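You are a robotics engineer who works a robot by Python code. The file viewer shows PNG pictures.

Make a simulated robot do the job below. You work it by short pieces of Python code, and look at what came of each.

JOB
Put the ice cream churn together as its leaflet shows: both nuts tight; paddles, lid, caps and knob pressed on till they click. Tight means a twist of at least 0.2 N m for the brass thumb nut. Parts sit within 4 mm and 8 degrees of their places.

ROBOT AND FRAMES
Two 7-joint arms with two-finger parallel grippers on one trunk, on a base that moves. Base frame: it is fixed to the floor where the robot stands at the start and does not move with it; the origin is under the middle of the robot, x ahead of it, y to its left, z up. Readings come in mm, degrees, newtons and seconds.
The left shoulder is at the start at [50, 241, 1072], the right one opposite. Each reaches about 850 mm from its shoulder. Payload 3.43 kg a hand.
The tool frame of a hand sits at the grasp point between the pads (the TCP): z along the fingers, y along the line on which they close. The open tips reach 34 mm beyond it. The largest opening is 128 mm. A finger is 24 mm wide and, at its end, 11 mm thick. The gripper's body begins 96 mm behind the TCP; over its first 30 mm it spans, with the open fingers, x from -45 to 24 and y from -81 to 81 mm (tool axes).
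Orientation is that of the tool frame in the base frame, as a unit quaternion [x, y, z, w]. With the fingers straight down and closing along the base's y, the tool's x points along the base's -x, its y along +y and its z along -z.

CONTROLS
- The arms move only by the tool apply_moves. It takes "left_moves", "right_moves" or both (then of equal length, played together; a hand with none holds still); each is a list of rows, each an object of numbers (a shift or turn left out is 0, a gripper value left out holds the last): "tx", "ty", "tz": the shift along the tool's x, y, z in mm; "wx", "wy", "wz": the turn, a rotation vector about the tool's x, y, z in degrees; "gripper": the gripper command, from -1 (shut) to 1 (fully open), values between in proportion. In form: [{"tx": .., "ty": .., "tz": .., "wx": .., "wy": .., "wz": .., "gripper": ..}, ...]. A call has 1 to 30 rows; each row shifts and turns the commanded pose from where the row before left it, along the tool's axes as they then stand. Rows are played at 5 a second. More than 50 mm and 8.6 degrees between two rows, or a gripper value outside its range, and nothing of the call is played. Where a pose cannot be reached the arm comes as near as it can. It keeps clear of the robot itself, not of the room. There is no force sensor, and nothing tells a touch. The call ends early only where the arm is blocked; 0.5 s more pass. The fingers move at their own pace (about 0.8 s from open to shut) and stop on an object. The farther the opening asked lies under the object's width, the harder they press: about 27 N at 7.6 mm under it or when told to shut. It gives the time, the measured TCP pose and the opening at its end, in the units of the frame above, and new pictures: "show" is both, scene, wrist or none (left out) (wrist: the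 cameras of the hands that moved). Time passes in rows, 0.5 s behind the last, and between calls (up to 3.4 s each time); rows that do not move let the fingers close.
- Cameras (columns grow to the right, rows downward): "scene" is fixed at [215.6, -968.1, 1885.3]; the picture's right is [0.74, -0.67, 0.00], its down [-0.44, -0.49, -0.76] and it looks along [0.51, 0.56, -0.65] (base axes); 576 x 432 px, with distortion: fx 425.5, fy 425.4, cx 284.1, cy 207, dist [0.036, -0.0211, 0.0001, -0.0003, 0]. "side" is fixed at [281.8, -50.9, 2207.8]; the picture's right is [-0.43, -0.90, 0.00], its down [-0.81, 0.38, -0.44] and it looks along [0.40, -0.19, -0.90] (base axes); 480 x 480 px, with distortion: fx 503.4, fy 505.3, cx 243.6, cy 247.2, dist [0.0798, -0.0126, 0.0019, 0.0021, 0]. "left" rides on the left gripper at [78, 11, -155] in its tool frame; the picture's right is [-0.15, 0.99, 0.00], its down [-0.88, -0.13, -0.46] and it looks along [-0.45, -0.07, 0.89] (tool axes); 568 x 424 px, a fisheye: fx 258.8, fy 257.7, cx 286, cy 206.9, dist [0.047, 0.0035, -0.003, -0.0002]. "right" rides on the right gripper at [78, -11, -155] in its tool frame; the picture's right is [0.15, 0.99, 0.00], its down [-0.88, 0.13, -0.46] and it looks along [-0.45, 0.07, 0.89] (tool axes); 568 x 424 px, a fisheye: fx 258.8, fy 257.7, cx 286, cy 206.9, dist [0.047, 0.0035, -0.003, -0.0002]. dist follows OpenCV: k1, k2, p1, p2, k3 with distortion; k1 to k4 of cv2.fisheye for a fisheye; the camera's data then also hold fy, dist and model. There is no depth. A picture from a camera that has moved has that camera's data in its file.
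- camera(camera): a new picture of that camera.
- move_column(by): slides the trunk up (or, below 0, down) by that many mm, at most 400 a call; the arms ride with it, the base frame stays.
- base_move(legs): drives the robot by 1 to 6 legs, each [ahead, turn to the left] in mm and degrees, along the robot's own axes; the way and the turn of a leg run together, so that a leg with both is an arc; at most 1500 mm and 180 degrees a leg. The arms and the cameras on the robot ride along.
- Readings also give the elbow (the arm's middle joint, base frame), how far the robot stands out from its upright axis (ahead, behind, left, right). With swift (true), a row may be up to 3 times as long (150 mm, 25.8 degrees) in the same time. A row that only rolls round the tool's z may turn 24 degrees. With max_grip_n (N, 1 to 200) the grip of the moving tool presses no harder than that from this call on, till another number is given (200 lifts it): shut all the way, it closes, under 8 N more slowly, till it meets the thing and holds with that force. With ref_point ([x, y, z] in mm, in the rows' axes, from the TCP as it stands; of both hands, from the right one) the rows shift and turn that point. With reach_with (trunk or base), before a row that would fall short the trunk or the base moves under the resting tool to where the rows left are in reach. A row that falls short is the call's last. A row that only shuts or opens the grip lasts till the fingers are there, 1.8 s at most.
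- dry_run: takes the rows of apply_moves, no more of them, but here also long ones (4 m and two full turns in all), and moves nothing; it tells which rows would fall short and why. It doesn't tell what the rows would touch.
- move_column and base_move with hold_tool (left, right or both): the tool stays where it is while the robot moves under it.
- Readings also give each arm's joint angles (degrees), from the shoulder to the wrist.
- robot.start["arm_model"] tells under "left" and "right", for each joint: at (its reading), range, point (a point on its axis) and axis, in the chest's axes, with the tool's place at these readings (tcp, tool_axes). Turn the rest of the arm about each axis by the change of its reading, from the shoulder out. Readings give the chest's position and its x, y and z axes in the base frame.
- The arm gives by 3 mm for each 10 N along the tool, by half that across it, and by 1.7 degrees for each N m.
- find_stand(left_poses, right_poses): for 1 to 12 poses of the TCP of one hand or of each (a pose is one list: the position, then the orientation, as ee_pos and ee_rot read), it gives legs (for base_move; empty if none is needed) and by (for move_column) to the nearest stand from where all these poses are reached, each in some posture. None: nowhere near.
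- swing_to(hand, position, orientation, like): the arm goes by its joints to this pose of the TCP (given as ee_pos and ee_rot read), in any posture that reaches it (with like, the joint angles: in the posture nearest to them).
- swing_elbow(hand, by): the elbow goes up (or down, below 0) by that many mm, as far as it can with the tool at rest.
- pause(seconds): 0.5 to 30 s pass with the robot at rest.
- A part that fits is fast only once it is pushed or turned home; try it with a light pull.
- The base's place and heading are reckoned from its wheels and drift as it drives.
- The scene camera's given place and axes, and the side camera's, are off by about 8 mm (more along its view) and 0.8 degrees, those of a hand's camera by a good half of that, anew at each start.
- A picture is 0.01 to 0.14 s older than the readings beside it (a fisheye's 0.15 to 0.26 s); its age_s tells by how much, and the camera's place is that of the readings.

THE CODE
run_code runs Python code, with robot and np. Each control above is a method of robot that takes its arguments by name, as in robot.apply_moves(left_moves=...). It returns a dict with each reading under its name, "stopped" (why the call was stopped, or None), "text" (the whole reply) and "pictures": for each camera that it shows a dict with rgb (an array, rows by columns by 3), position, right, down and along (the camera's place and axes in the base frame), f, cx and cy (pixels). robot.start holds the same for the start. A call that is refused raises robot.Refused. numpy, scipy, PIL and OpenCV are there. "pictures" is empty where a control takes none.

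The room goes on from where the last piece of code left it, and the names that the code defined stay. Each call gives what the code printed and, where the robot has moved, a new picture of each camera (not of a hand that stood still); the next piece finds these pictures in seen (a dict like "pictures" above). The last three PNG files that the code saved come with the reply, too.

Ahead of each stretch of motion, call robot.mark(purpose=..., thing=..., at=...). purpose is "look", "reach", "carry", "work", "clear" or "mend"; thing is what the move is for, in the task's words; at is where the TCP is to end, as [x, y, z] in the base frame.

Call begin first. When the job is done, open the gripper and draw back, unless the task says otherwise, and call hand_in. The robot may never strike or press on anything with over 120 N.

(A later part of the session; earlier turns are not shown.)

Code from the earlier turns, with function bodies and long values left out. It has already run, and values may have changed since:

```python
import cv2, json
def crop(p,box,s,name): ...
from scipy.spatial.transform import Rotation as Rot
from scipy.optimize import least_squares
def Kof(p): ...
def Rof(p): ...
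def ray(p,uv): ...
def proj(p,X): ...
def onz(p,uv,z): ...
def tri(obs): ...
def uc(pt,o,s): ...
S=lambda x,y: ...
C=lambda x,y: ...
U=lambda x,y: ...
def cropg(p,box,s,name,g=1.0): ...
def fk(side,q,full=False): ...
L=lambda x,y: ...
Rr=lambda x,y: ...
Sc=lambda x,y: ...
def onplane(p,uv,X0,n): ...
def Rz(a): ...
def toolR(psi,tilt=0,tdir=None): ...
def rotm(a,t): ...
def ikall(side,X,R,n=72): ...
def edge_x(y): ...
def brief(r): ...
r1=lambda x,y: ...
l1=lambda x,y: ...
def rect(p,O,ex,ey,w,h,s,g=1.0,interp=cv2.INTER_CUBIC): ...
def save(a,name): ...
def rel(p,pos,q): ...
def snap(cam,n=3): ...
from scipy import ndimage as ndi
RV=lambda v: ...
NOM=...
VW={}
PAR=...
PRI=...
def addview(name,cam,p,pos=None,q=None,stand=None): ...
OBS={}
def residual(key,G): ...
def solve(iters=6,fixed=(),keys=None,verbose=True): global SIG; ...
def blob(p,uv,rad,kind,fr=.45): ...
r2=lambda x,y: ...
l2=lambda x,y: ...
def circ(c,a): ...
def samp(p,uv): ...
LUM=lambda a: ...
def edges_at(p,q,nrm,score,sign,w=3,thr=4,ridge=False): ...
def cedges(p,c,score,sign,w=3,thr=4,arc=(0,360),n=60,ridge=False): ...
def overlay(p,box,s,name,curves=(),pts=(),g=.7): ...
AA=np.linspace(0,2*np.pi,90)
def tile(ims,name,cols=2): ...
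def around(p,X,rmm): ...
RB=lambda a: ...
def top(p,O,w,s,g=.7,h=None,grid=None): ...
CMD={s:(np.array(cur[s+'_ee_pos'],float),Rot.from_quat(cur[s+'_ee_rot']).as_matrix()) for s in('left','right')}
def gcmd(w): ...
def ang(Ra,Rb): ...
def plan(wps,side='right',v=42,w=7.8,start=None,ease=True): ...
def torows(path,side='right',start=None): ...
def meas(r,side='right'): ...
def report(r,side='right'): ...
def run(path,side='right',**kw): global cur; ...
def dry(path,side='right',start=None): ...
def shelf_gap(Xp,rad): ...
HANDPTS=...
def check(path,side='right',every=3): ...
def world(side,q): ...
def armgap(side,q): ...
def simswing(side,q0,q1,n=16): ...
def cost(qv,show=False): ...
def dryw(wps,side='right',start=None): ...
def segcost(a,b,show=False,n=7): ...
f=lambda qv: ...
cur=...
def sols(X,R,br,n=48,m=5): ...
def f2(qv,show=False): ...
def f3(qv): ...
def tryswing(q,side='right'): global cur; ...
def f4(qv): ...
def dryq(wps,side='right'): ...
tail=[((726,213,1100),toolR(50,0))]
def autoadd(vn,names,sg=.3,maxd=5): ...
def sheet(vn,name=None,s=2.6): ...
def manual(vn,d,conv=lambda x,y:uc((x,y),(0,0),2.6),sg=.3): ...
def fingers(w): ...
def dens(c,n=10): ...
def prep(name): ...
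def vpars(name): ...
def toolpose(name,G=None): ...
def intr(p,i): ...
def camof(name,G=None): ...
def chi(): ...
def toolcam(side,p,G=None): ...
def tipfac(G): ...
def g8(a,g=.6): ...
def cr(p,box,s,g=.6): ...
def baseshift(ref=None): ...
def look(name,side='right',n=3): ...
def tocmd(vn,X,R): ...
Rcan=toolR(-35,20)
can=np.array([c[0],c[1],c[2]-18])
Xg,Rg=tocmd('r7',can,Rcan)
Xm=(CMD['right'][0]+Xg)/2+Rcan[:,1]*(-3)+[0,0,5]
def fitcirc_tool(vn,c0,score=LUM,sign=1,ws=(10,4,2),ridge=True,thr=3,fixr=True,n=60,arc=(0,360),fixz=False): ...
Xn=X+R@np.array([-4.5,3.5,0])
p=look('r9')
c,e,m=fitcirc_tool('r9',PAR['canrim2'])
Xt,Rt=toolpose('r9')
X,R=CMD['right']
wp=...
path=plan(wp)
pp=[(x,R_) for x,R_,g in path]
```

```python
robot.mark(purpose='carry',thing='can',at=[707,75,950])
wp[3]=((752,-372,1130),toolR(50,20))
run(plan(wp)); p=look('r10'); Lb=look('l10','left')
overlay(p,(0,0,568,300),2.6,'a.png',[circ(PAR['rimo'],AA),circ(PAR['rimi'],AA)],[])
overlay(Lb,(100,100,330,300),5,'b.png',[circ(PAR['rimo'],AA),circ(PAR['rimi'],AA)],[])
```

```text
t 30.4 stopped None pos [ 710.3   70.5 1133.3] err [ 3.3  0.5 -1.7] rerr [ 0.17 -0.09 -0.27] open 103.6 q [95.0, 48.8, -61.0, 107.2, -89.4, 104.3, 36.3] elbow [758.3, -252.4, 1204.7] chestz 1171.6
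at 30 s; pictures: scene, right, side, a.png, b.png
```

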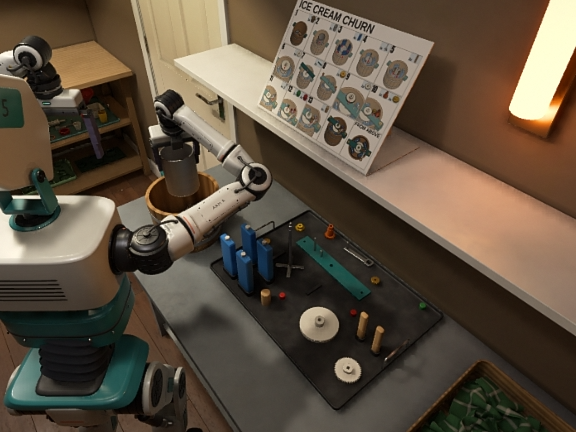

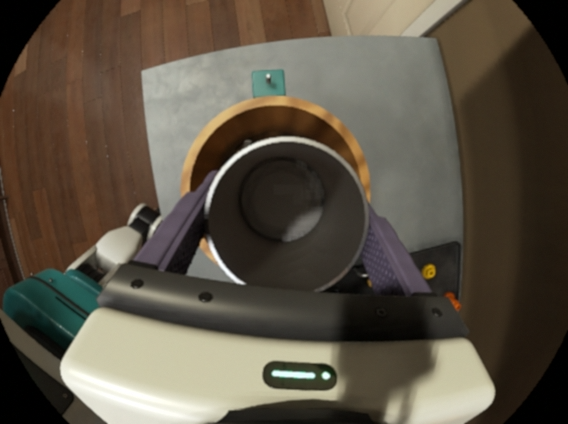

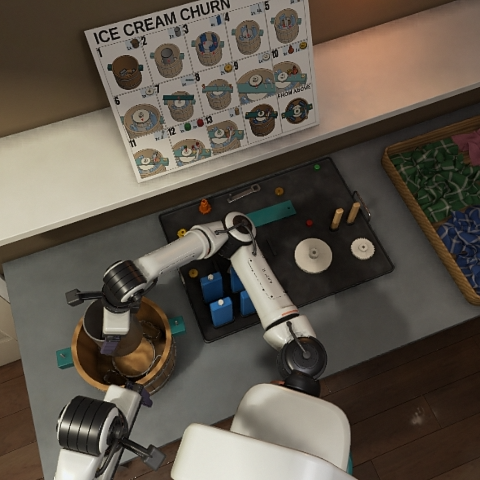

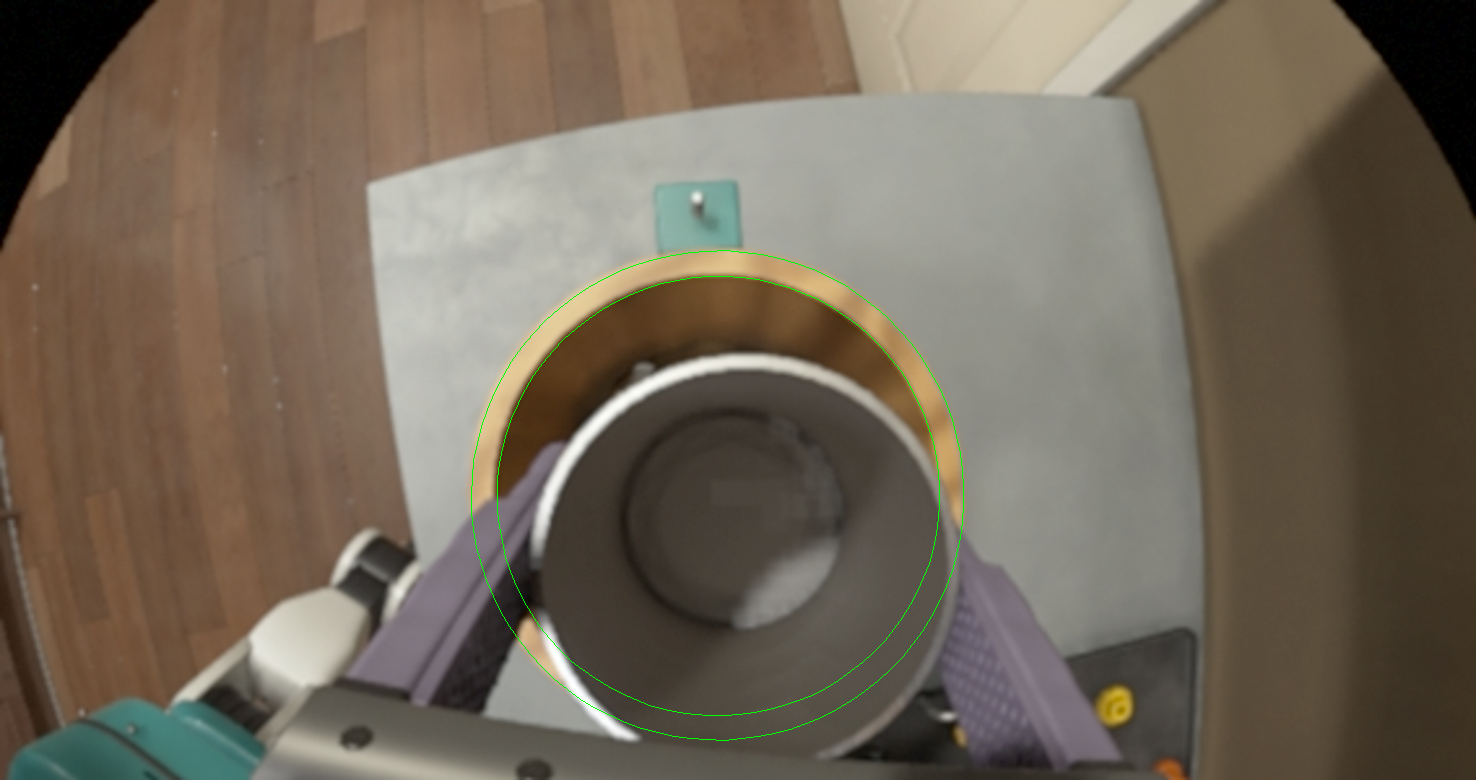

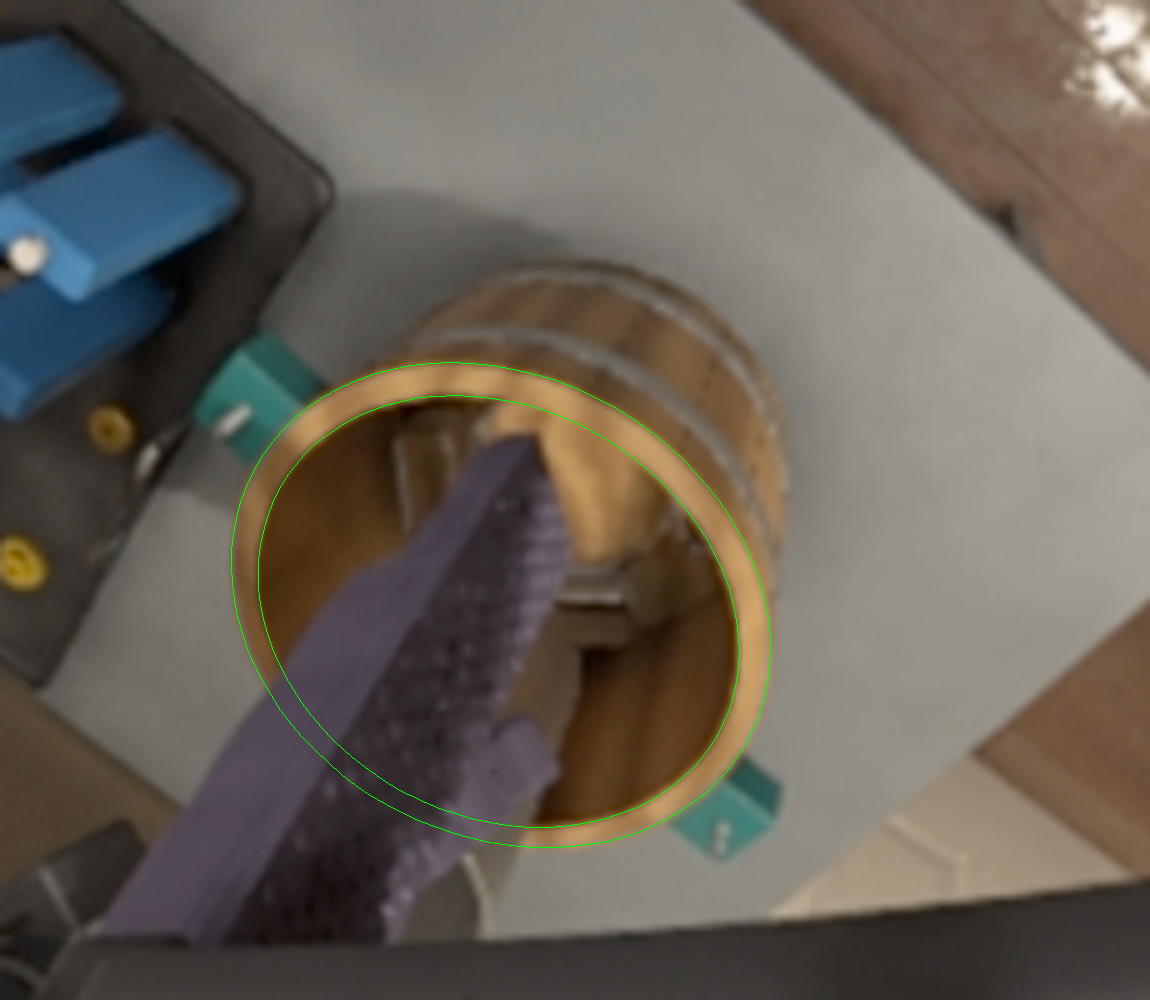

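```python
def addrim(vn,w=(4,2),mask=None,sg=.6):
    for ww in w:
        p=camof(vn)
        for k,sc,s in(('rimo',RB,-1),('rimi',LUM,1)):
            e=cedges(p,PAR[k],sc,s,w=ww,thr=8,n=90); 
            # keep points that have wood on the rim side
            mid=PAR['rimo'].copy(); mid[3]=114; X=onz(p,e,mid[2]); a=np.arctan2(X[:,1]-mid[1],X[:,0]-mid[0]); col=samp(p,proj(p,circ(mid,a)))
            ok=(col[:,0]-col[:,2]>.28*col[:,0])&(col[:,0]>70); OBS[(vn,k)]=(e[ok],sg)
        solve(3,keys=[k for k in OBS if k[0]==vn],fixed=[k for k in PAR if k!='n_'+vn],verbose=False)
Sx=lambda x,y:np.array(uc((x,y),(0,0),2.6))
OBS[('r10','studL')]=(Sx(697,198),.7); OBS[('r10','tabc')]=(Sx(367,185),.7); OBS[('r10','yellow')]=(blob(p,Sx(1115,705),8,'yel'),.5)
PAR['tabc2']=np.array([1134,337,813.]); OBS[('r10','tabc2')]=(Sx(1135,98),.8); OBS[('side','tabc2')]=(np.array(U(8,660)),.8); OBS[('scene','tabc2')]=(np.array(U(605,389)),.8); OBS[('r3','tabc2')]=(Sx(985,704),1.)
addrim('r10'); del VW['l10']
solve(4); print(PAR['n_r10'],SIG['n_r10'])
def fit_toolcircle(vn,c0,nrm,r,score=LUM,sign=1,ws=(6,3,2),ridge=False,thr=3,free='xyz',n=60,arc=(0,360)):
    """circle of radius r with normal nrm, centre c0, all in the tool frame"""
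    v=VW[vn]; p=toolcam(v['cam'],v['p']); nrm=np.array(nrm,float); nrm/=np.linalg.norm(nrm)
    ex=np.array([1.,0,0]); ex-=nrm*(ex@nrm); ex/=np.linalg.norm(ex); Q=np.c_[ex,np.cross(nrm,ex),nrm]
    q=dict(p); q['position']=Q.T@p['position']; q['right'],q['down'],q['along']=(Q.T@Rof(p)).T
    c=np.r_[Q.T@np.array(c0,float),r]; fr=['xyzr'.index(k) for k in free]
    def res(x,e):
        cc=c.copy(); cc[fr]=x; X=onz(q,e,cc[2]); a=np.arctan2(X[:,1]-cc[1],X[:,0]-cc[0]); u=proj(q,circ(cc,a)); t=proj(q,circ(cc,a+1e-3))-u; t/=np.linalg.norm(t,axis=1)[:,None]
        return (e-u)[:,0]*t[:,1]-(e-u)[:,1]*t[:,0]
    for w in ws:
        e=cedges(q,c,score,sign,w=w,thr=thr,n=n,ridge=ridge,arc=arc); o=least_squares(res,c[fr],args=(e,),loss='cauchy',f_scale=.4); c[fr]=o.x
    return Q@c[:3],c[3],circ(c,AA)@Q.T,e,np.median(np.abs(o.fun))
upT=Rcan.T@[0,0,1.]
ims=[]
for vn in('r9','r10'):
    c1,r_,cv1,e1,m1=fit_toolcircle(vn,[4.5,0,-18.8],upT,51.1,ridge=True)
    c2,r2_,cv2_,e2,m2=fit_toolcircle(vn,c1-upT*133,upT,48,sign=-1,ridge=True,free='xyr',thr=.7)
    ax=(c1-c2)/np.linalg.norm(c1-c2); Xt,Rt=toolpose(vn); print(vn,c1,c2,r2_,m1,m2,'world rim',Xt+Rt@c1,'bottom',Xt+Rt@c2,'tilt',np.degrees(Rt@ax)[:2])
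    ims.append(overlay(toolcam('right',VW[vn]['p']),(190,120,390,300),4,None,[cv1,cv2_],[e1,e2]))
tile(ims,'a.png'); print(PAR['rimo'],PAR['rimi'],PAR['canrim2'])
```

```text
c_side [-3.53 -3.   -0.12  0.04  0.42  0.46] +- [3.23 3.32 3.13 0.14 0.14 0.21]
c_scene [10.96 -8.19 -0.75 -0.23  0.28  0.21] +- [3.91 2.83 3.06 0.12 0.13 0.22]
he_right [ 7.98 -1.32 -2.02 -0.08 -0.37  0.21] +- [0.62 0.76 0.96 0.18 0.17 0.22]
st1 [-1.41 -2.08 -0.56] +- [1.47 1.79 0.2 ]
he_left [ 0.13 -0.02 -0.21 -0.07 -0.06 -0.04] +- [2.77 2.65 2.73 0.4  0.38 0.4 ]
st0 [-6.12 -2.81  0.48] +- [3.72 3.91 0.38]
rms px 0.24236942433629563 worst [(('l2', 'tabc'), 0.92), (('r10', 'tabc2'), 0.89), (('r3', 'tabc2'), 0.88), (('scene', 'tabc2'), 0.8), (('r3', 'rimi'), 0.73), (('r6', 'nutR'), 0.69), (('l2', 'studL'), 0.63), (('scene6', 'canrim2'), 0.56)]
[ 0.92  0.04  0.07 -0.16  0.27 -0.26] [1.24 1.2  1.12 0.23 0.24 0.22]
r9 [  5.8    0.53 -20.02] [-39.22   1.48 105.13] 49.23004612617392 0.3952537631131846 0.37502128219927344 world rim [ 978.84 -632.22  959.17] bottom [ 980.   -633.14  826.17] tilt [-0.5   0.39]
r10 [  3.76   0.53 -18.4 ] [-41.99   2.18 106.49] 48.600816133516695 0.2260627441078162 0.4735994926840783 world rim [ 710.53   67.46 1149.03] bottom [ 711.99   66.2  1016.03] tilt [-0.63  0.54]
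[705.45  74.59 991.64 120.75] [705.76  74.99 991.63 107.67] [ 982.38 -632.56  957.33   51.06]
at 30 s; pictures: a.png
```

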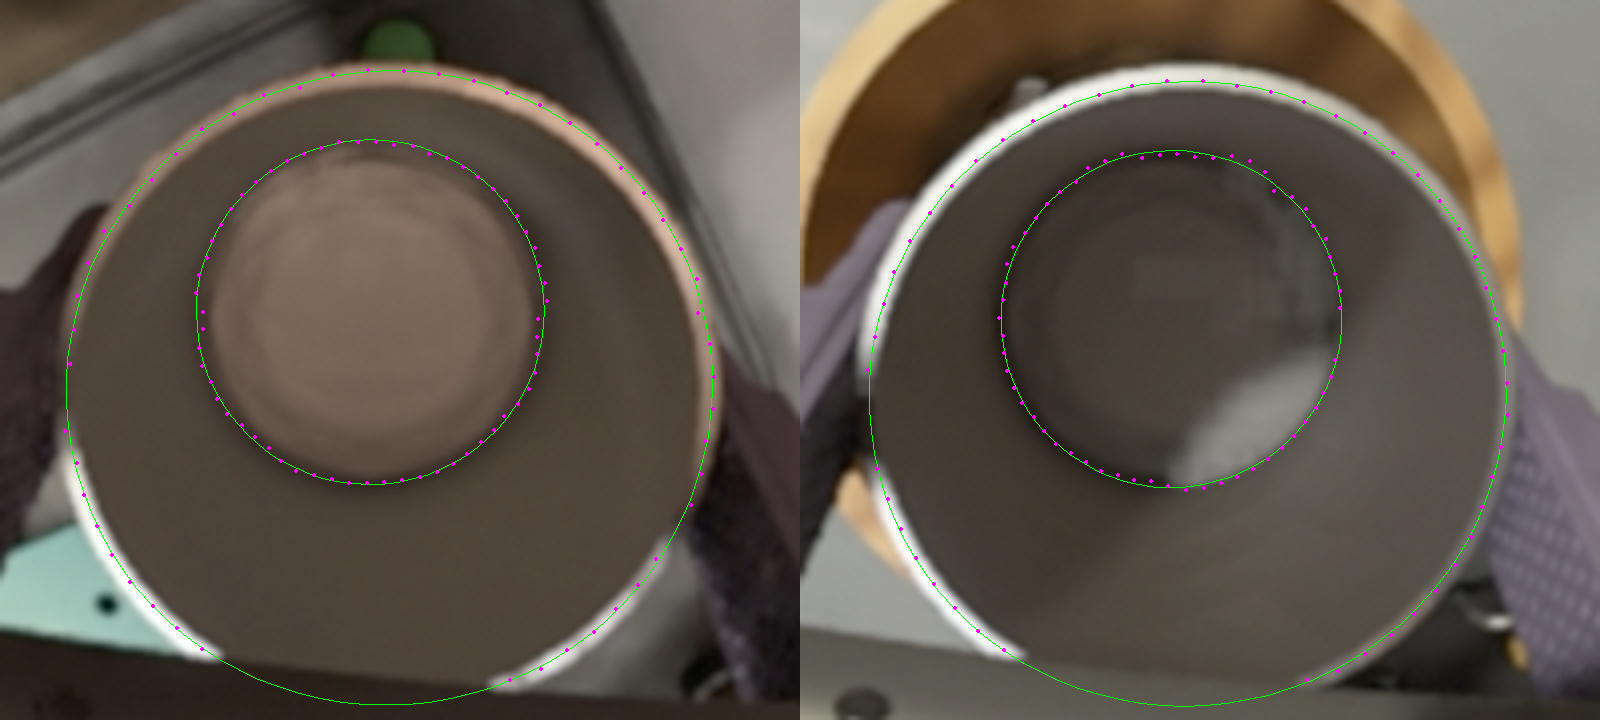

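```python
TUB=(PAR['rimo'][:2]+PAR['rimi'][:2])/2
Xt,Rt=toolpose('r10'); cb=np.array([-41.5,2,106.5]); ct=np.array([4.3,.5,-18.6])
def level(Rt,ax_t):
    """turn Rt so that tool-frame axis ax_t points straight up"""
    a=Rt@ax_t/np.linalg.norm(ax_t); k=np.cross(a,[0,0,1.]); return Rot.from_rotvec(k).as_matrix()@Rt
Rn=level(Rt,ct-cb); Xn=np.r_[TUB,860]-Rn@cb
Xc,Rc=tocmd('r10',Xn,Rn); print(Xc,ang(Rn,Rt))
path=plan([(Xc+[0,0,100],Rc),(Xc,Rc)],v=40); dry(path); run(path); p=look('r11'); addrim('r11',(6,3,2)); sheet('r11','a.png'); print(PAR['n_r11'])
```

```text
[701.77  77.08 978.85] 0.7623056978210082
5 rows; every row is in reach
t 31.8 stopped None pos [701.1  76.6 978.1] err [-0.67 -0.48 -0.75] rerr [-0.27  0.19  0.04] open 103.6 q [77.4, 54.6, -69.5, 117.3, -103.9, 86.2, 38.8] elbow [752.5, -281.9, 1135.9] chestz 1171.7
[ 3.65  2.31 -0.77  0.46 -0.08  0.  ]
at 32 s; pictures: scene, right, side, a.png
```

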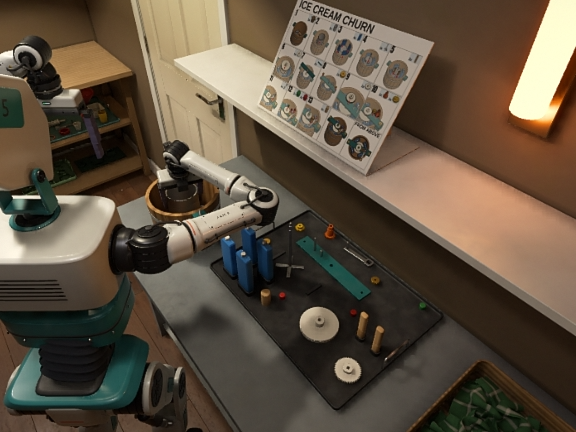

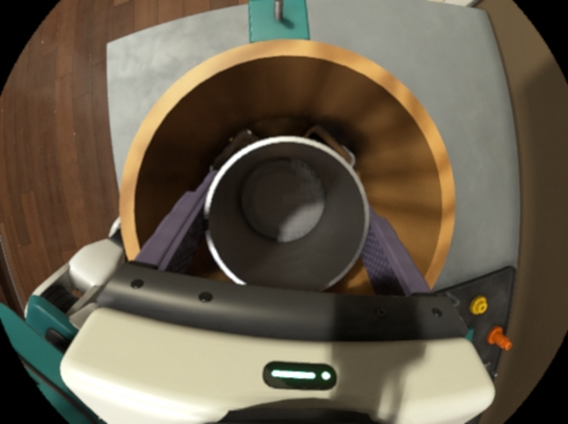

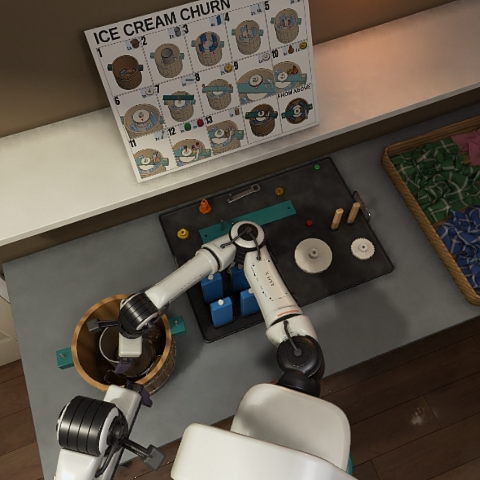

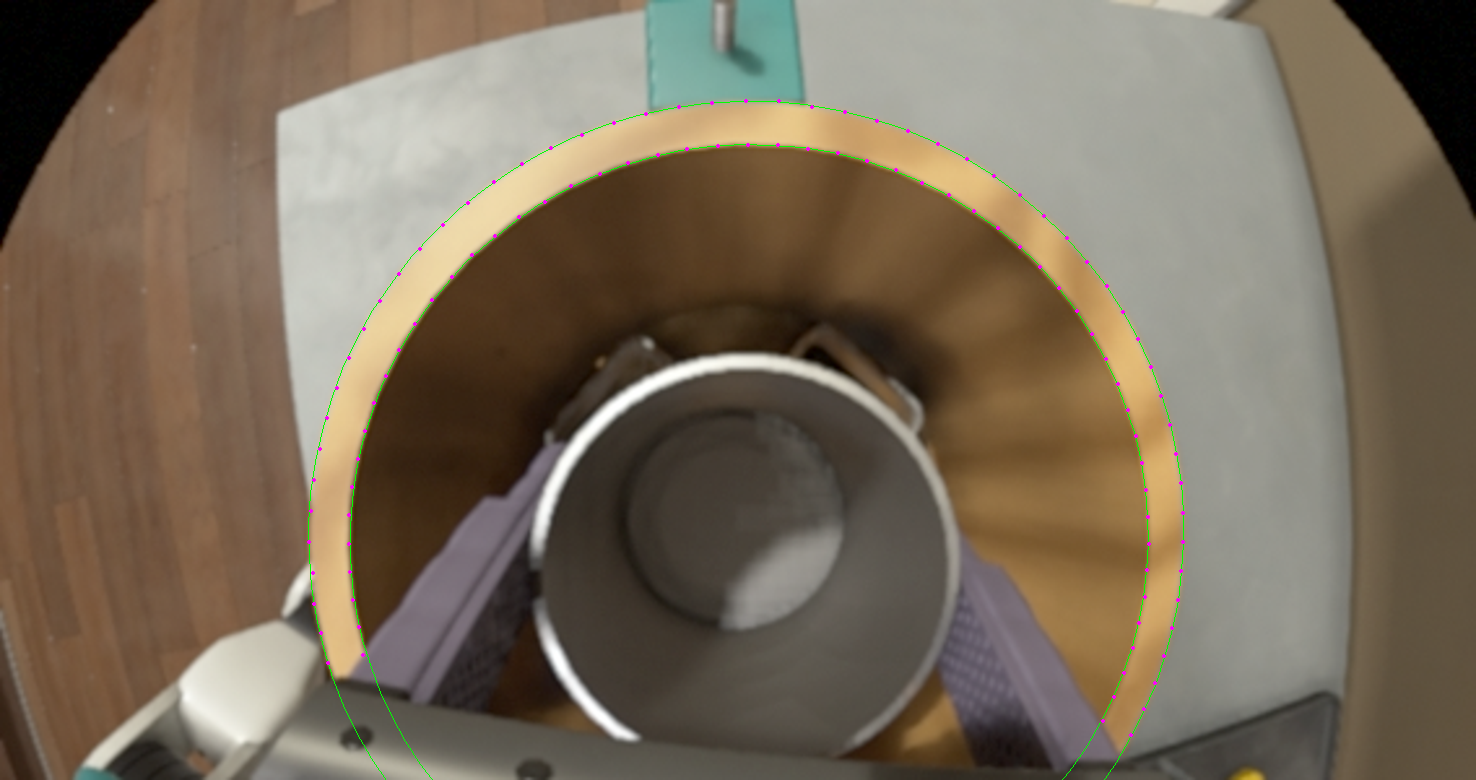

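```python
def localsolve(vn): solve(4,keys=[k for k in OBS if k[0]==vn],fixed=[k for k in PAR if k!='n_'+vn],verbose=False)
OBS[('r11','tabc')]=(Sx(277,114),.7); OBS[('r11','tabc2')]=(Sx(1265,27),.8); OBS[('r11','yellow')]=(blob(p,(480,305),8,'yel'),.5)
solve(4); print(PAR['n_r11'],SIG['n_r11']); Xt,Rt=toolpose('r11'); TUB=(PAR['rimo'][:2]+PAR['rimi'][:2])/2
co,_,cv1,e1,m1=fit_toolcircle('r11',ct,upT,52.8,sign=-1,ws=(2,1.5),thr=5)
ci,_,cv3,e3,m3=fit_toolcircle('r11',ct,upT,49.6,sign=1,ws=(2,1.5),thr=5)
c2,r2_,cv2_,e2,m2=fit_toolcircle('r11',ct-upT*133,upT,48.6,sign=-1,ridge=True,free='xyr',thr=.7)
print(co,ci,c2,m1,m3,m2); ct=(co+ci)/2
print('tub',TUB,'can rim',Xt+Rt@ct,'bottom',Xt+Rt@c2)
overlay(toolcam('right',VW['r11']['p']),(190,110,390,300),5,'a.png',[cv1,cv2_,cv3],[e1,e2,e3])
SD11=snap('side',4); addview('side11','side',SD11); save(top(camof('side11'),[TUB[0],TUB[1],842],260,4,grid=20),'b.png')
```

```text
c_side [-3.59 -4.69 -0.4   0.05  0.39  0.53] +- [3.13 3.2  3.   0.13 0.14 0.2 ]
c_scene [12.35 -9.18 -0.77 -0.2   0.26  0.28] +- [3.82 2.76 2.99 0.12 0.13 0.21]
he_right [ 7.99 -1.12 -2.06  0.   -0.36  0.19] +- [0.61 0.75 0.95 0.17 0.16 0.22]
st1 [-1.24 -2.06 -0.56] +- [1.47 1.79 0.2 ]
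he_left [ 0.71 -0.79 -0.65 -0.07 -0.04 -0.07] +- [2.75 2.59 2.7  0.4  0.38 0.4 ]
st0 [-4.78 -3.13  0.49] +- [3.64 3.88 0.38]
rms px 0.2465230747285665 worst [(('scene', 'tabc2'), 1.18), (('l2', 'tabc'), 1.01), (('r3', 'tabc2'), 0.89), (('r3', 'rimi'), 0.73), (('r6', 'nutR'), 0.68), (('l2', 'studL'), 0.64), (('scene6', 'canrim2'), 0.56), (('r10', 'tabc2'), 0.54)]
[ 1.85  1.19 -0.45  0.14  0.19 -0.3 ] [1.07 1.02 0.9  0.2  0.21 0.18]
[  4.65   0.09 -19.28] [  4.63   0.36 -19.34] [-42.03   2.4  106.07] 0.23785270836102018 0.12139006580652706 0.37155944958937404
tub [705.5  73.6] can rim [702.59  74.61 996.21] bottom [702.73  73.93 862.41]
at 32 s; pictures: a.png, b.png
```

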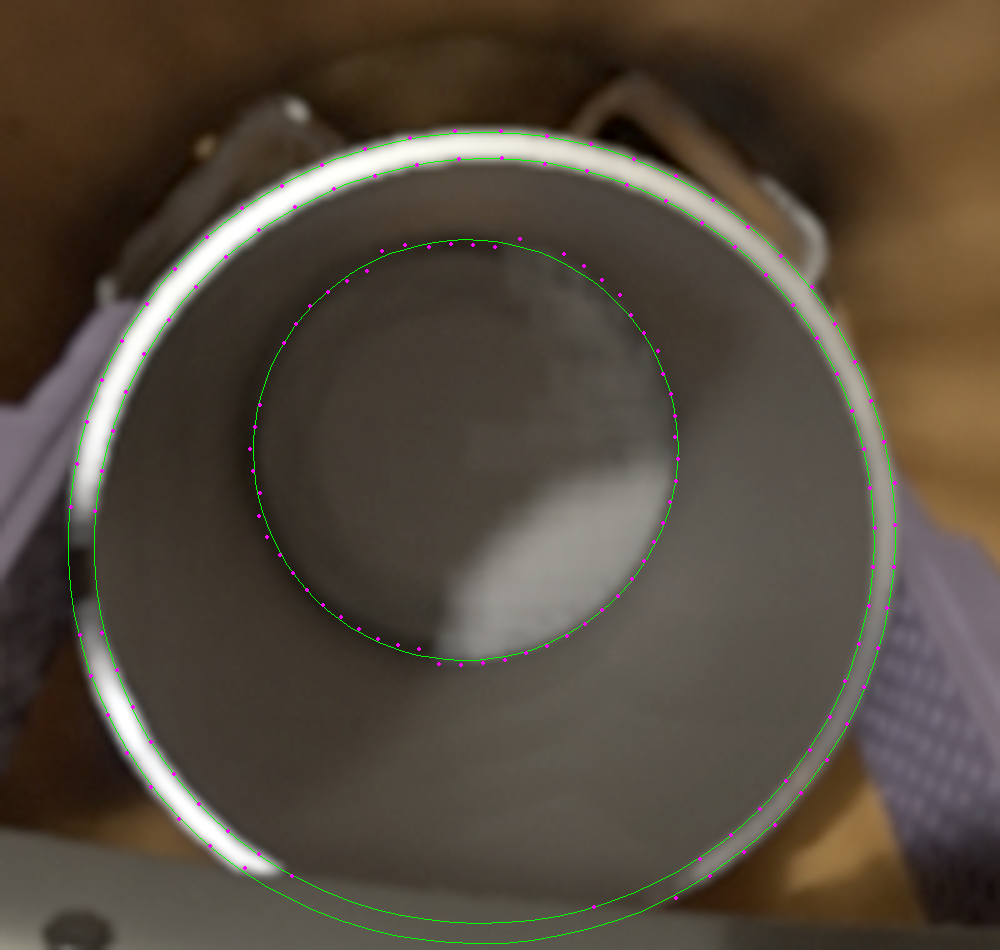

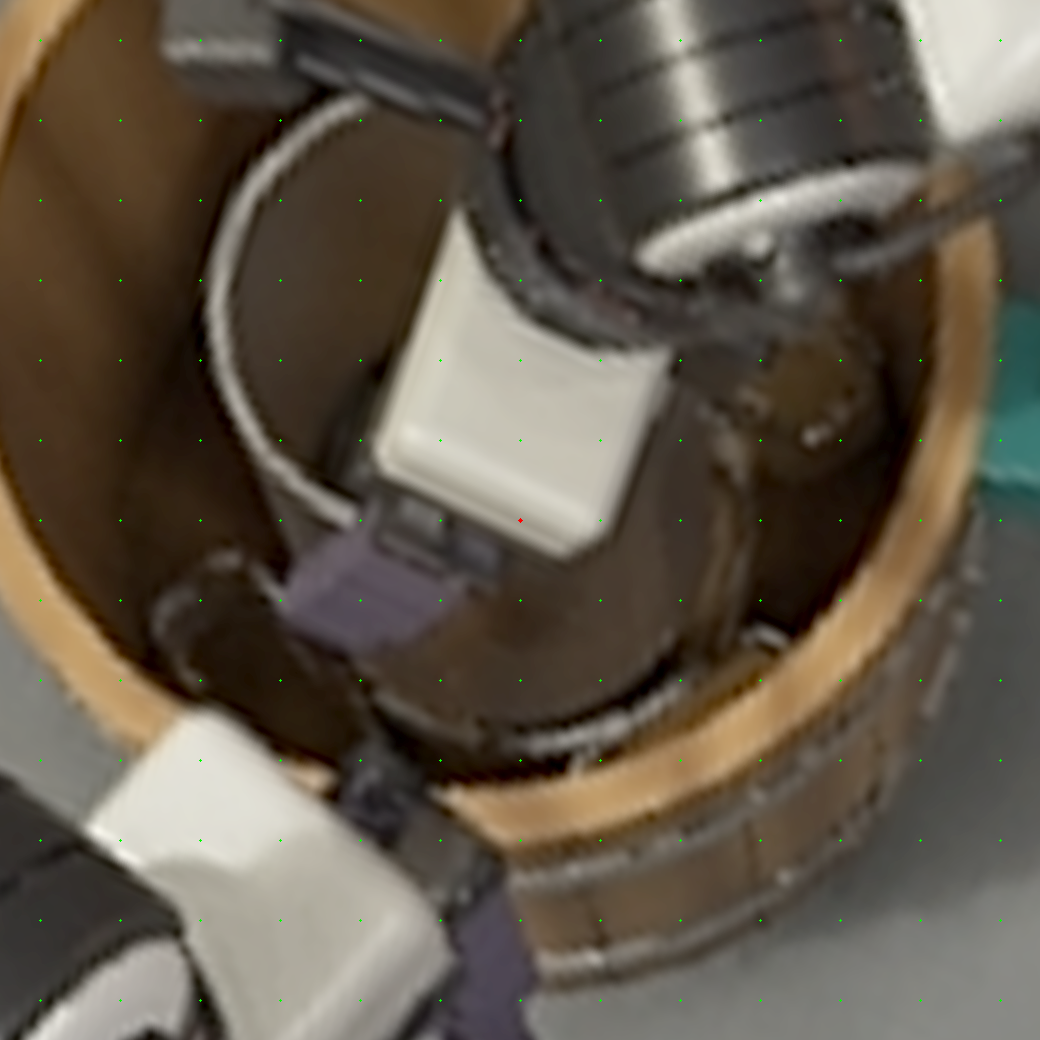

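```python
X,R=CMD['right']; d=np.r_[TUB-(Xt+Rt@c2)[:2],0]
run([(X+d+[0,0,-8],R,-1.),(X+d+[0,0,-16],R,-1.),(X+d+[0,0,-23],R,-1.),(X+d+[0,0,-29],R,-1.)]); p=look('r12'); PAR['n_r12']=PAR['n_r11'].copy()
def corner(vn,k,sg=.7,win=4):
    p=camof(vn); uv=proj(p,PAR[k]).astype(np.float32).reshape(1,1,2); g=cv2.cvtColor(p['rgb'],cv2.COLOR_RGB2GRAY)
    return cv2.cornerSubPix(g,uv,(win,win),(-1,-1),(3,30,.01))[0,0]
def canstate(vn):
    global ct
    Xt,Rt=toolpose(vn)
    co,_,cv1,e1,m1=fit_toolcircle(vn,ct,upT,52.8,sign=-1,ws=(2.5,1.5),thr=5); ci,_,cv3,e3,m3=fit_toolcircle(vn,ct,upT,49.6,sign=1,ws=(2.5,1.5),thr=5)
    c2,r2_,cv2_,e2,m2=fit_toolcircle(vn,ct-upT*133,upT,48.6,sign=-1,ridge=True,free='xyr',thr=.7); ct=(co+ci)/2
    print('tool',Xt,'in tool',ct,c2,'rim',Xt+Rt@ct,'bottom',Xt+Rt@c2,'tub',TUB)
addrim('r12',(4,2)); print(PAR['n_r12']); canstate('r12'); sheet('r12','a.png')
```

```text
t 33.0 stopped None pos [705.5  76.  948.9] err [ 0.97 -0.75 -0.95] rerr [-0.27  0.19  0.04] open 103.6 q [74.2, 55.2, -71.0, 117.0, -107.1, 83.0, 38.1] elbow [751.7, -288.5, 1126.8] chestz 1171.7
[1.54 1.26 1.9  0.12 0.04 0.  ]
tool [706.88  76.4  949.76] in tool [  4.64   0.23 -19.31] [-40.97   0.44 105.63] rim [706.54  74.09 969.48] bottom [705.43  74.74 836.48] tub [705.5  73.6]
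at 33 s; pictures: scene, right, side, a.png
```

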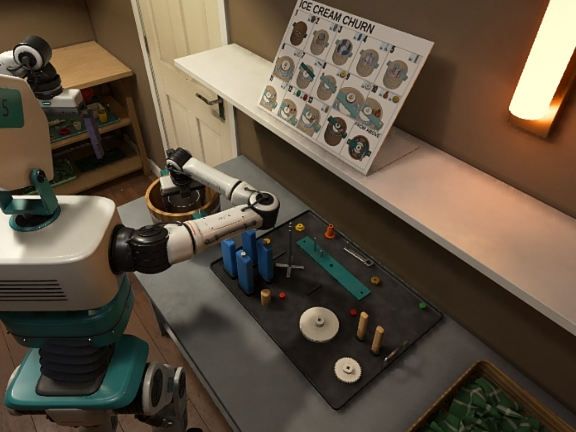

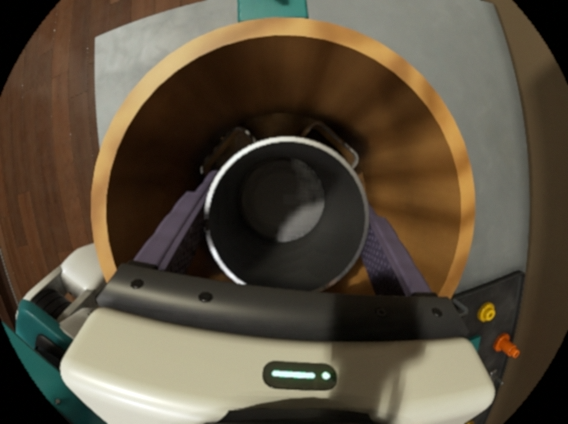

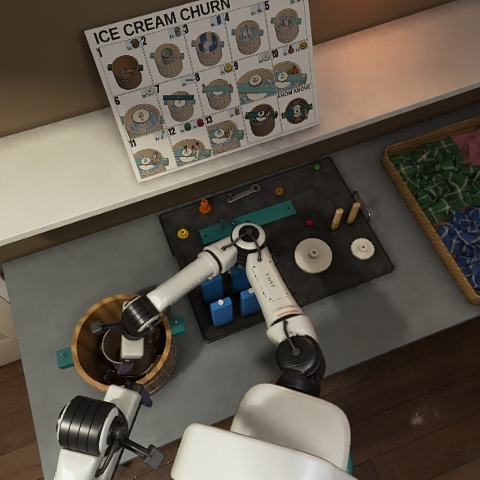

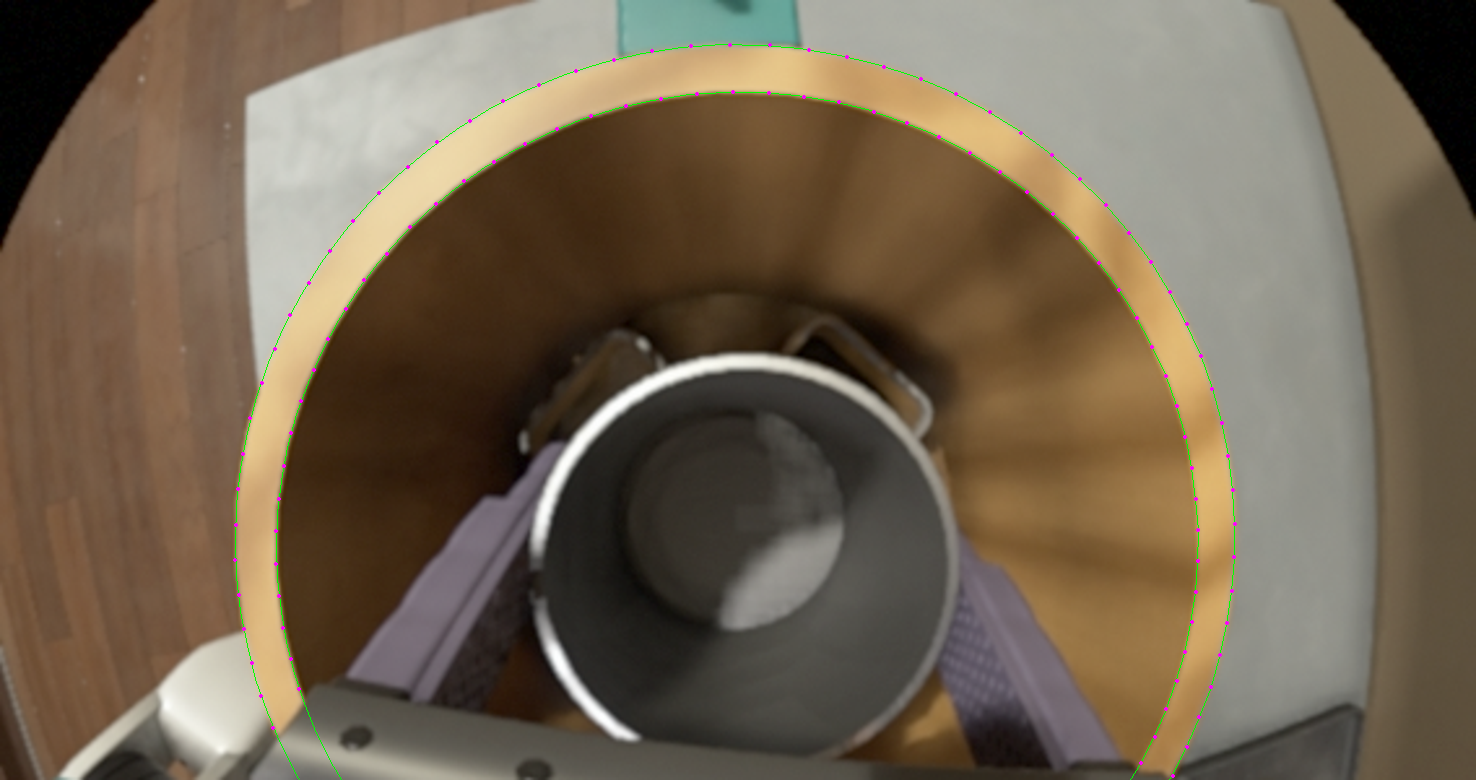

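```python
X,R=CMD['right']
run([(X+[-.4,-.3,-4],R,-1.),(X+[-.6,-.5,-8],R,-1.)]); p=look('r13'); PAR['n_r13']=PAR['n_r12'].copy(); addrim('r13',(4,2)); print(PAR['n_r13']); canstate('r13')
```

```text
t 33.6 stopped None pos [704.3  76.5 950.1] err [0.37 0.25 8.25] rerr [-0.12 -0.39 -0.15] open 103.6 q [73.8, 55.1, -71.3, 117.4, -108.1, 82.9, 38.6] elbow [754.5, -285.8, 1122.8] chestz 1172.0
Traceback (most recent call last):
  File "code55", line 3, in <module>
    run([(X+[-.4,-.3,-4],R,-1.),(X+[-.6,-.5,-8],R,-1.)]); p=look('r13'); PAR['n_r13']=PAR['n_r12'].copy(); addrim('r13',(4,2)); print(PAR['n_r13']); canstate('r13')
                                                                                                           ~~~~~~^^^^^^^^^^^^^
  File "code51", line 8, in addrim
    mid=PAR['rimo'].copy(); mid[3]=114; X=onz(p,e,mid[2]); a=np.arctan2(X[:,1]-mid[1],X[:,0]-mid[0]); col=samp(p,proj(p,circ(mid,a)))
                                                                        ~^^^^^
IndexError: too many indices for array: array is 1-dimensional, but 2 were indexed
at 34 s; pictures: scene, side
```

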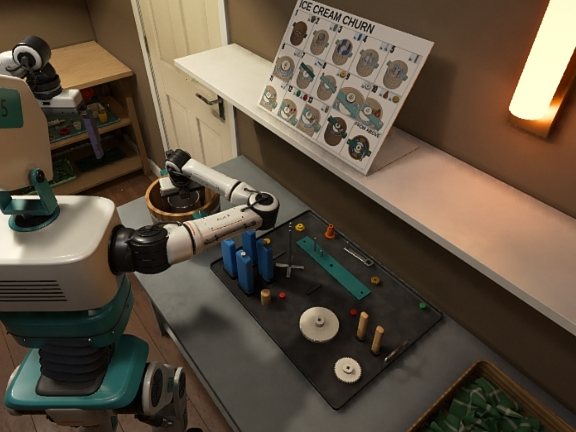

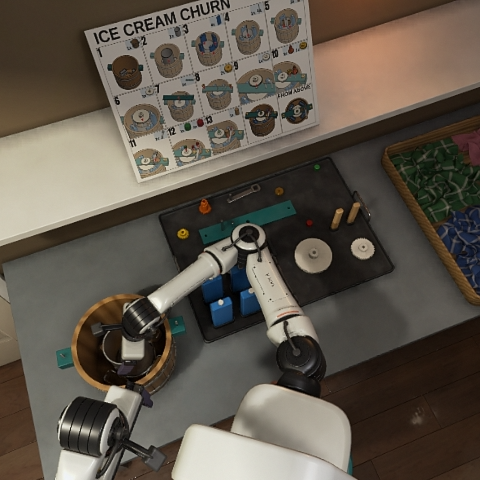

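```python
for k in [k for k in OBS if k[0]=='r13']: del OBS[k]
PAR['n_r13']=PAR['n_r12'].copy()
for pair in [('side','r2'),('side','r3'),('side','r1'),('r2','r3')]:
    out=[]
    for z in range(815,850,2):
        A,B=[ndi.gaussian_filter(top(camof(v),[TUB[0]+12,TUB[1]+8,z],50,2,1).astype(float).mean(2),3)-ndi.gaussian_filter(top(camof(v),[TUB[0]+12,TUB[1]+8,z],50,2,1).astype(float).mean(2),12) for v in pair]
        out.append((round(np.corrcoef(A.ravel(),B.ravel())[0,1],3),z))
    print(pair,sorted(out)[-3:])
PAR['ring']=np.array([TUB[0],TUB[1],840,55.5]); BL_=lambda a:a[...,2]
for w in(2,1.5):
    for vn in('side','r2','r3','r1'): OBS[(vn,'ring')]=(cedges(camof(vn),PAR['ring'],BL_,1,w=w,thr=6,n=48,ridge=True),.6)
    solve(3,keys=[k for k in OBS if k[1]=='ring'],fixed=[k for k in PAR if k!='ring'],verbose=False)
print('ring',PAR['ring'],SIG['ring'],'table',PAR['tabc'],PAR['tabc2'],PAR['canrim2'],PAR['bh_R'])
p=camof('r13'); overlay(p,(0,0,568,300),2.6,'a.png',[circ(PAR['rimo'],AA),circ(PAR['rimi'],AA)],[])
ims=[]
for vn in('side','r2','r3','r1'):
    p=camof(vn); b,r=around(p,PAR['ring'][:3],110); ims.append(overlay(p,b,280/r,None,[circ(PAR['ring'],AA)],[OBS[(vn,'ring')][0]]))
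tile(ims,'b.png')
```

```text
('side', 'r2') [(np.float64(0.93), 831), (np.float64(0.955), 827), (np.float64(0.963), 829)]
('side', 'r3') [(np.float64(0.689), 829), (np.float64(0.698), 833), (np.float64(0.715), 831)]
('side', 'r1') [(np.float64(0.934), 829), (np.float64(0.945), 825), (np.float64(0.961), 827)]
('r2', 'r3') [(np.float64(0.838), 839), (np.float64(0.842), 843), (np.float64(0.847), 841)]
ring [706.11  72.97 839.82  56.03] [0.23 0.34 0.77 0.15] table [485.06 372.81 816.4 ] [1134.58  334.63  819.92] [ 982.79 -632.6   958.83   50.97] [ 946.88 -522.94  826.55]
at 34 s; pictures: a.png, b.png
```

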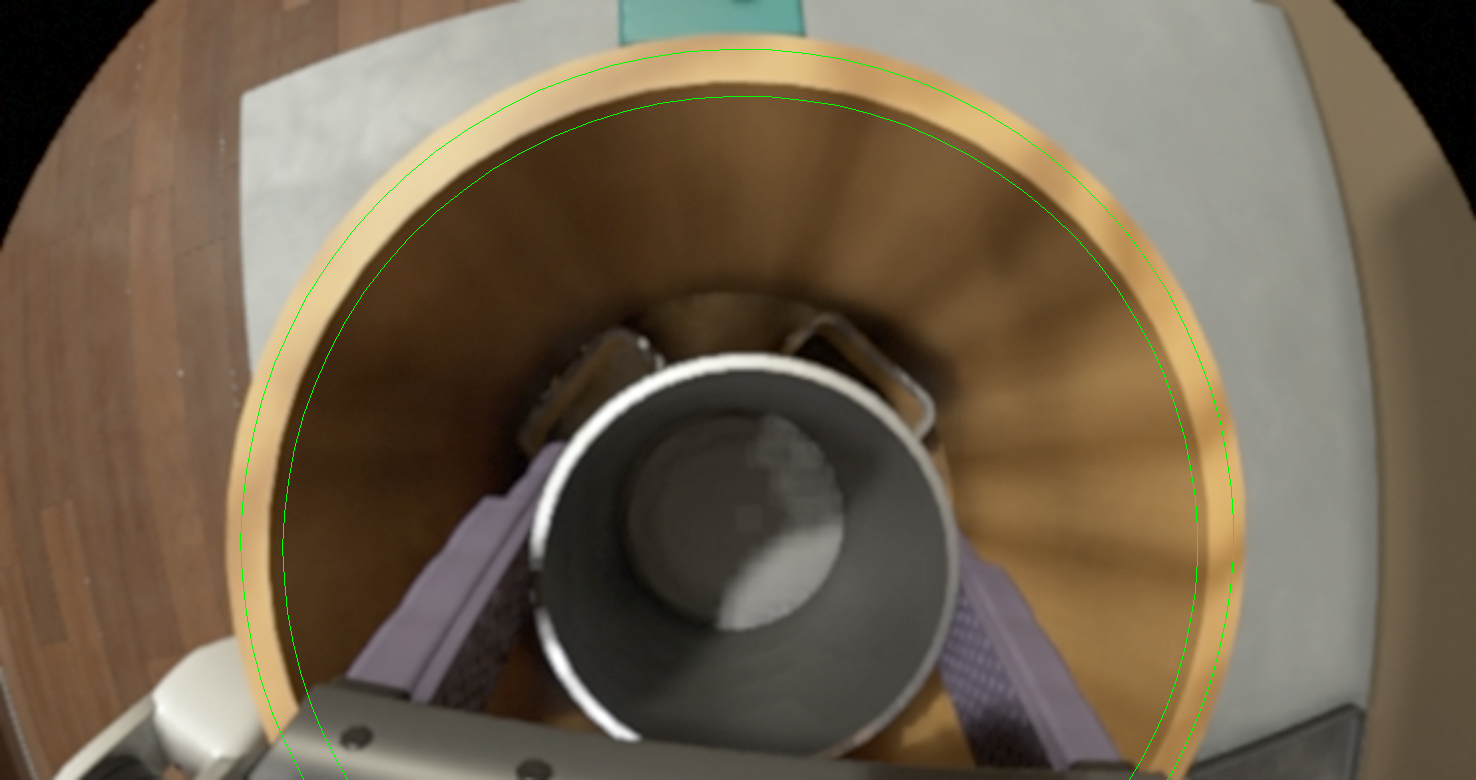

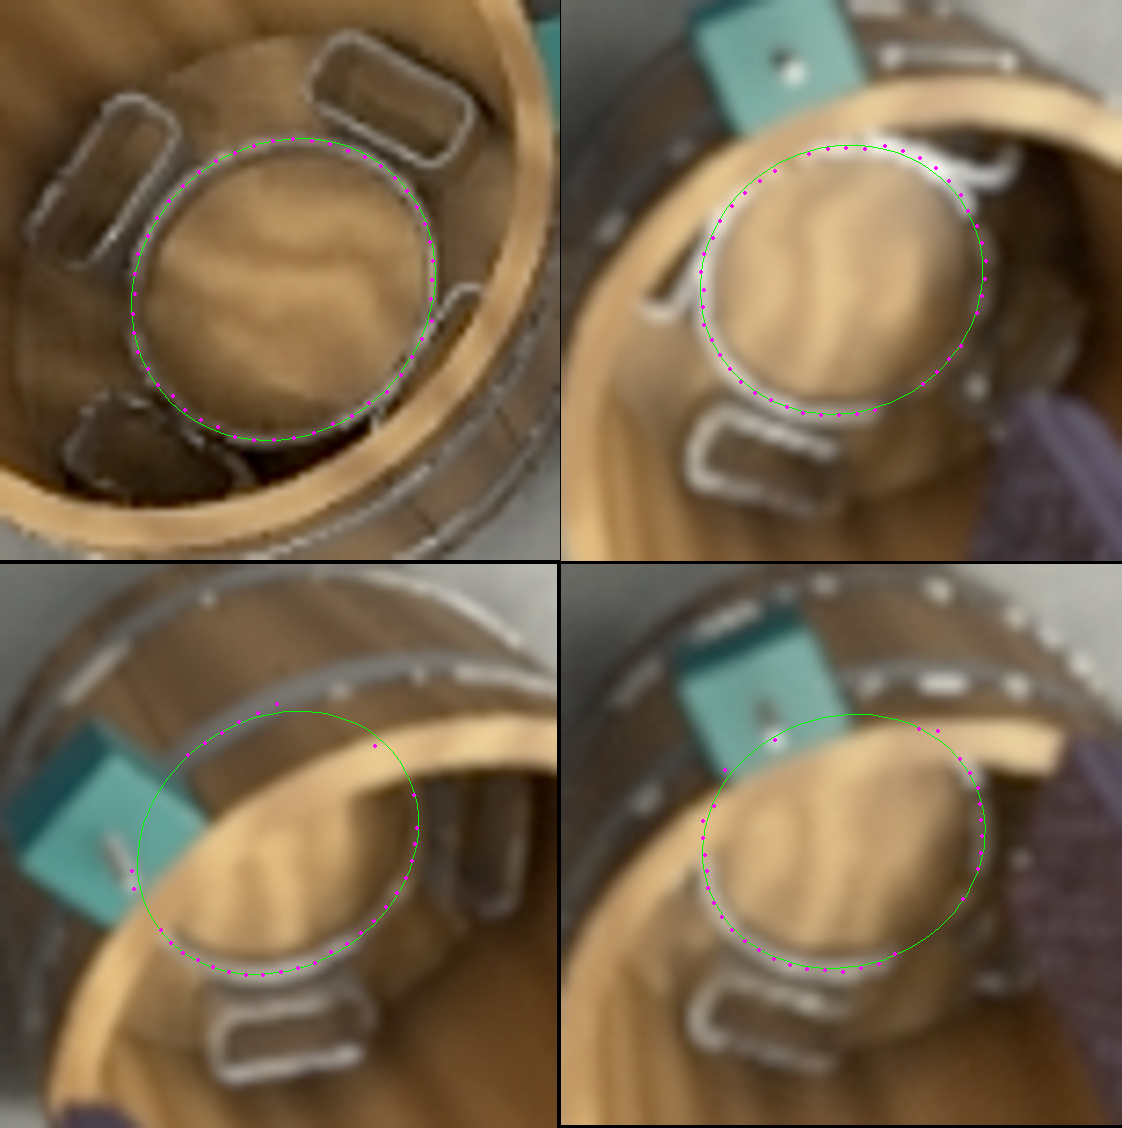

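```python
del_keys=[k for k in OBS if k[1]=='ring' and k[0] in('r1','r3')]
for k in del_keys: del OBS[k]
for k in('r11','r12','r13'):
    v=VW[k]; print(k,'cmd',v['cmd'][0],'ee',v['X'],'from cam',v['p']['position']-v['R']@NOM['right'][0],'fk',world('right',v['q'])[0],v['p']['age_s'],v['cur']['chest position'],v['cur']['trunk travel left (down, up)'])
PAR['n_r13'][2]-=5; PRI['n_r13']=np.array([2,2,5,.4,.4,.4]); addrim('r13',(5,3,2)); print(PAR['n_r13']); canstate('r13')
print(cur['text'])
```

```text
r11 cmd [701.77  77.08 978.85] ee [701.1  76.6 978.1] from cam [701.26  76.74 978.4 ] fk [701.35  76.47 977.03] 0.226 [233.1, -142.1, 1171.7] [-342.0, 59.0]
r12 cmd [704.53  76.75 949.85] ee [705.5  76.  948.9] from cam [705.12  77.17 950.91] fk [705.27  76.19 949.61] 0.223 [233.1, -142.2, 1171.7] [-342.0, 59.0]
r13 cmd [703.93  76.25 941.85] ee [704.3  76.5 950.1] from cam [703.23  76.49 948.32] fk [704.49  75.95 945.98] 0.238 [232.7, -142.4, 1172.0] [-342.0, 59.0]
[ 2.07  0.35 -2.98  0.24  0.2   0.  ]
tool [706.19  76.   946.1 ] in tool [  4.64   0.25 -19.31] [-41.12   0.35 105.57] rim [705.72  73.62 965.81] bottom [705.42  74.53 832.81] tub [705.5  73.6]
t: 33.6
left_ee_pos: [431.6, 87.8, 1288.3]
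left_ee_rot: [-0.409, 0.912, 0.0, 0.001]
left_gripper_width: 128.0
left_joint angles: [133.0, 9.2, -74.5, 79.6, -48.0, 114.5, -93.8]
left_elbow: [212.7, 244.6, 1386.8]
right_ee_pos: [704.3, 76.5, 950.1]
right_ee_rot: [0.807, 0.563, 0.143, -0.103]
right_gripper_width: 103.6
right_joint angles: [73.8, 55.1, -71.3, 117.4, -108.1, 82.9, 38.6]
right_elbow: [754.5, -285.8, 1122.8]
right joints allow a turn about the tool's z of: [150.0, -210.0]
trunk travel left (down, up): [-342.0, 59.0]
robot x, y, heading: [235.5, -143.0, 48.3]
stands out: [520.0, 280.0, 337.0, 551.0]
chest position: [232.7, -142.4, 1172.0]
chest axes: [[0.6663, 0.7457, 0.0012], [-0.7457, 0.6663, -0.0005], [-0.0011, -0.0006, 1.0]]
at 34 s; pictures: none, as the robot has not moved
```

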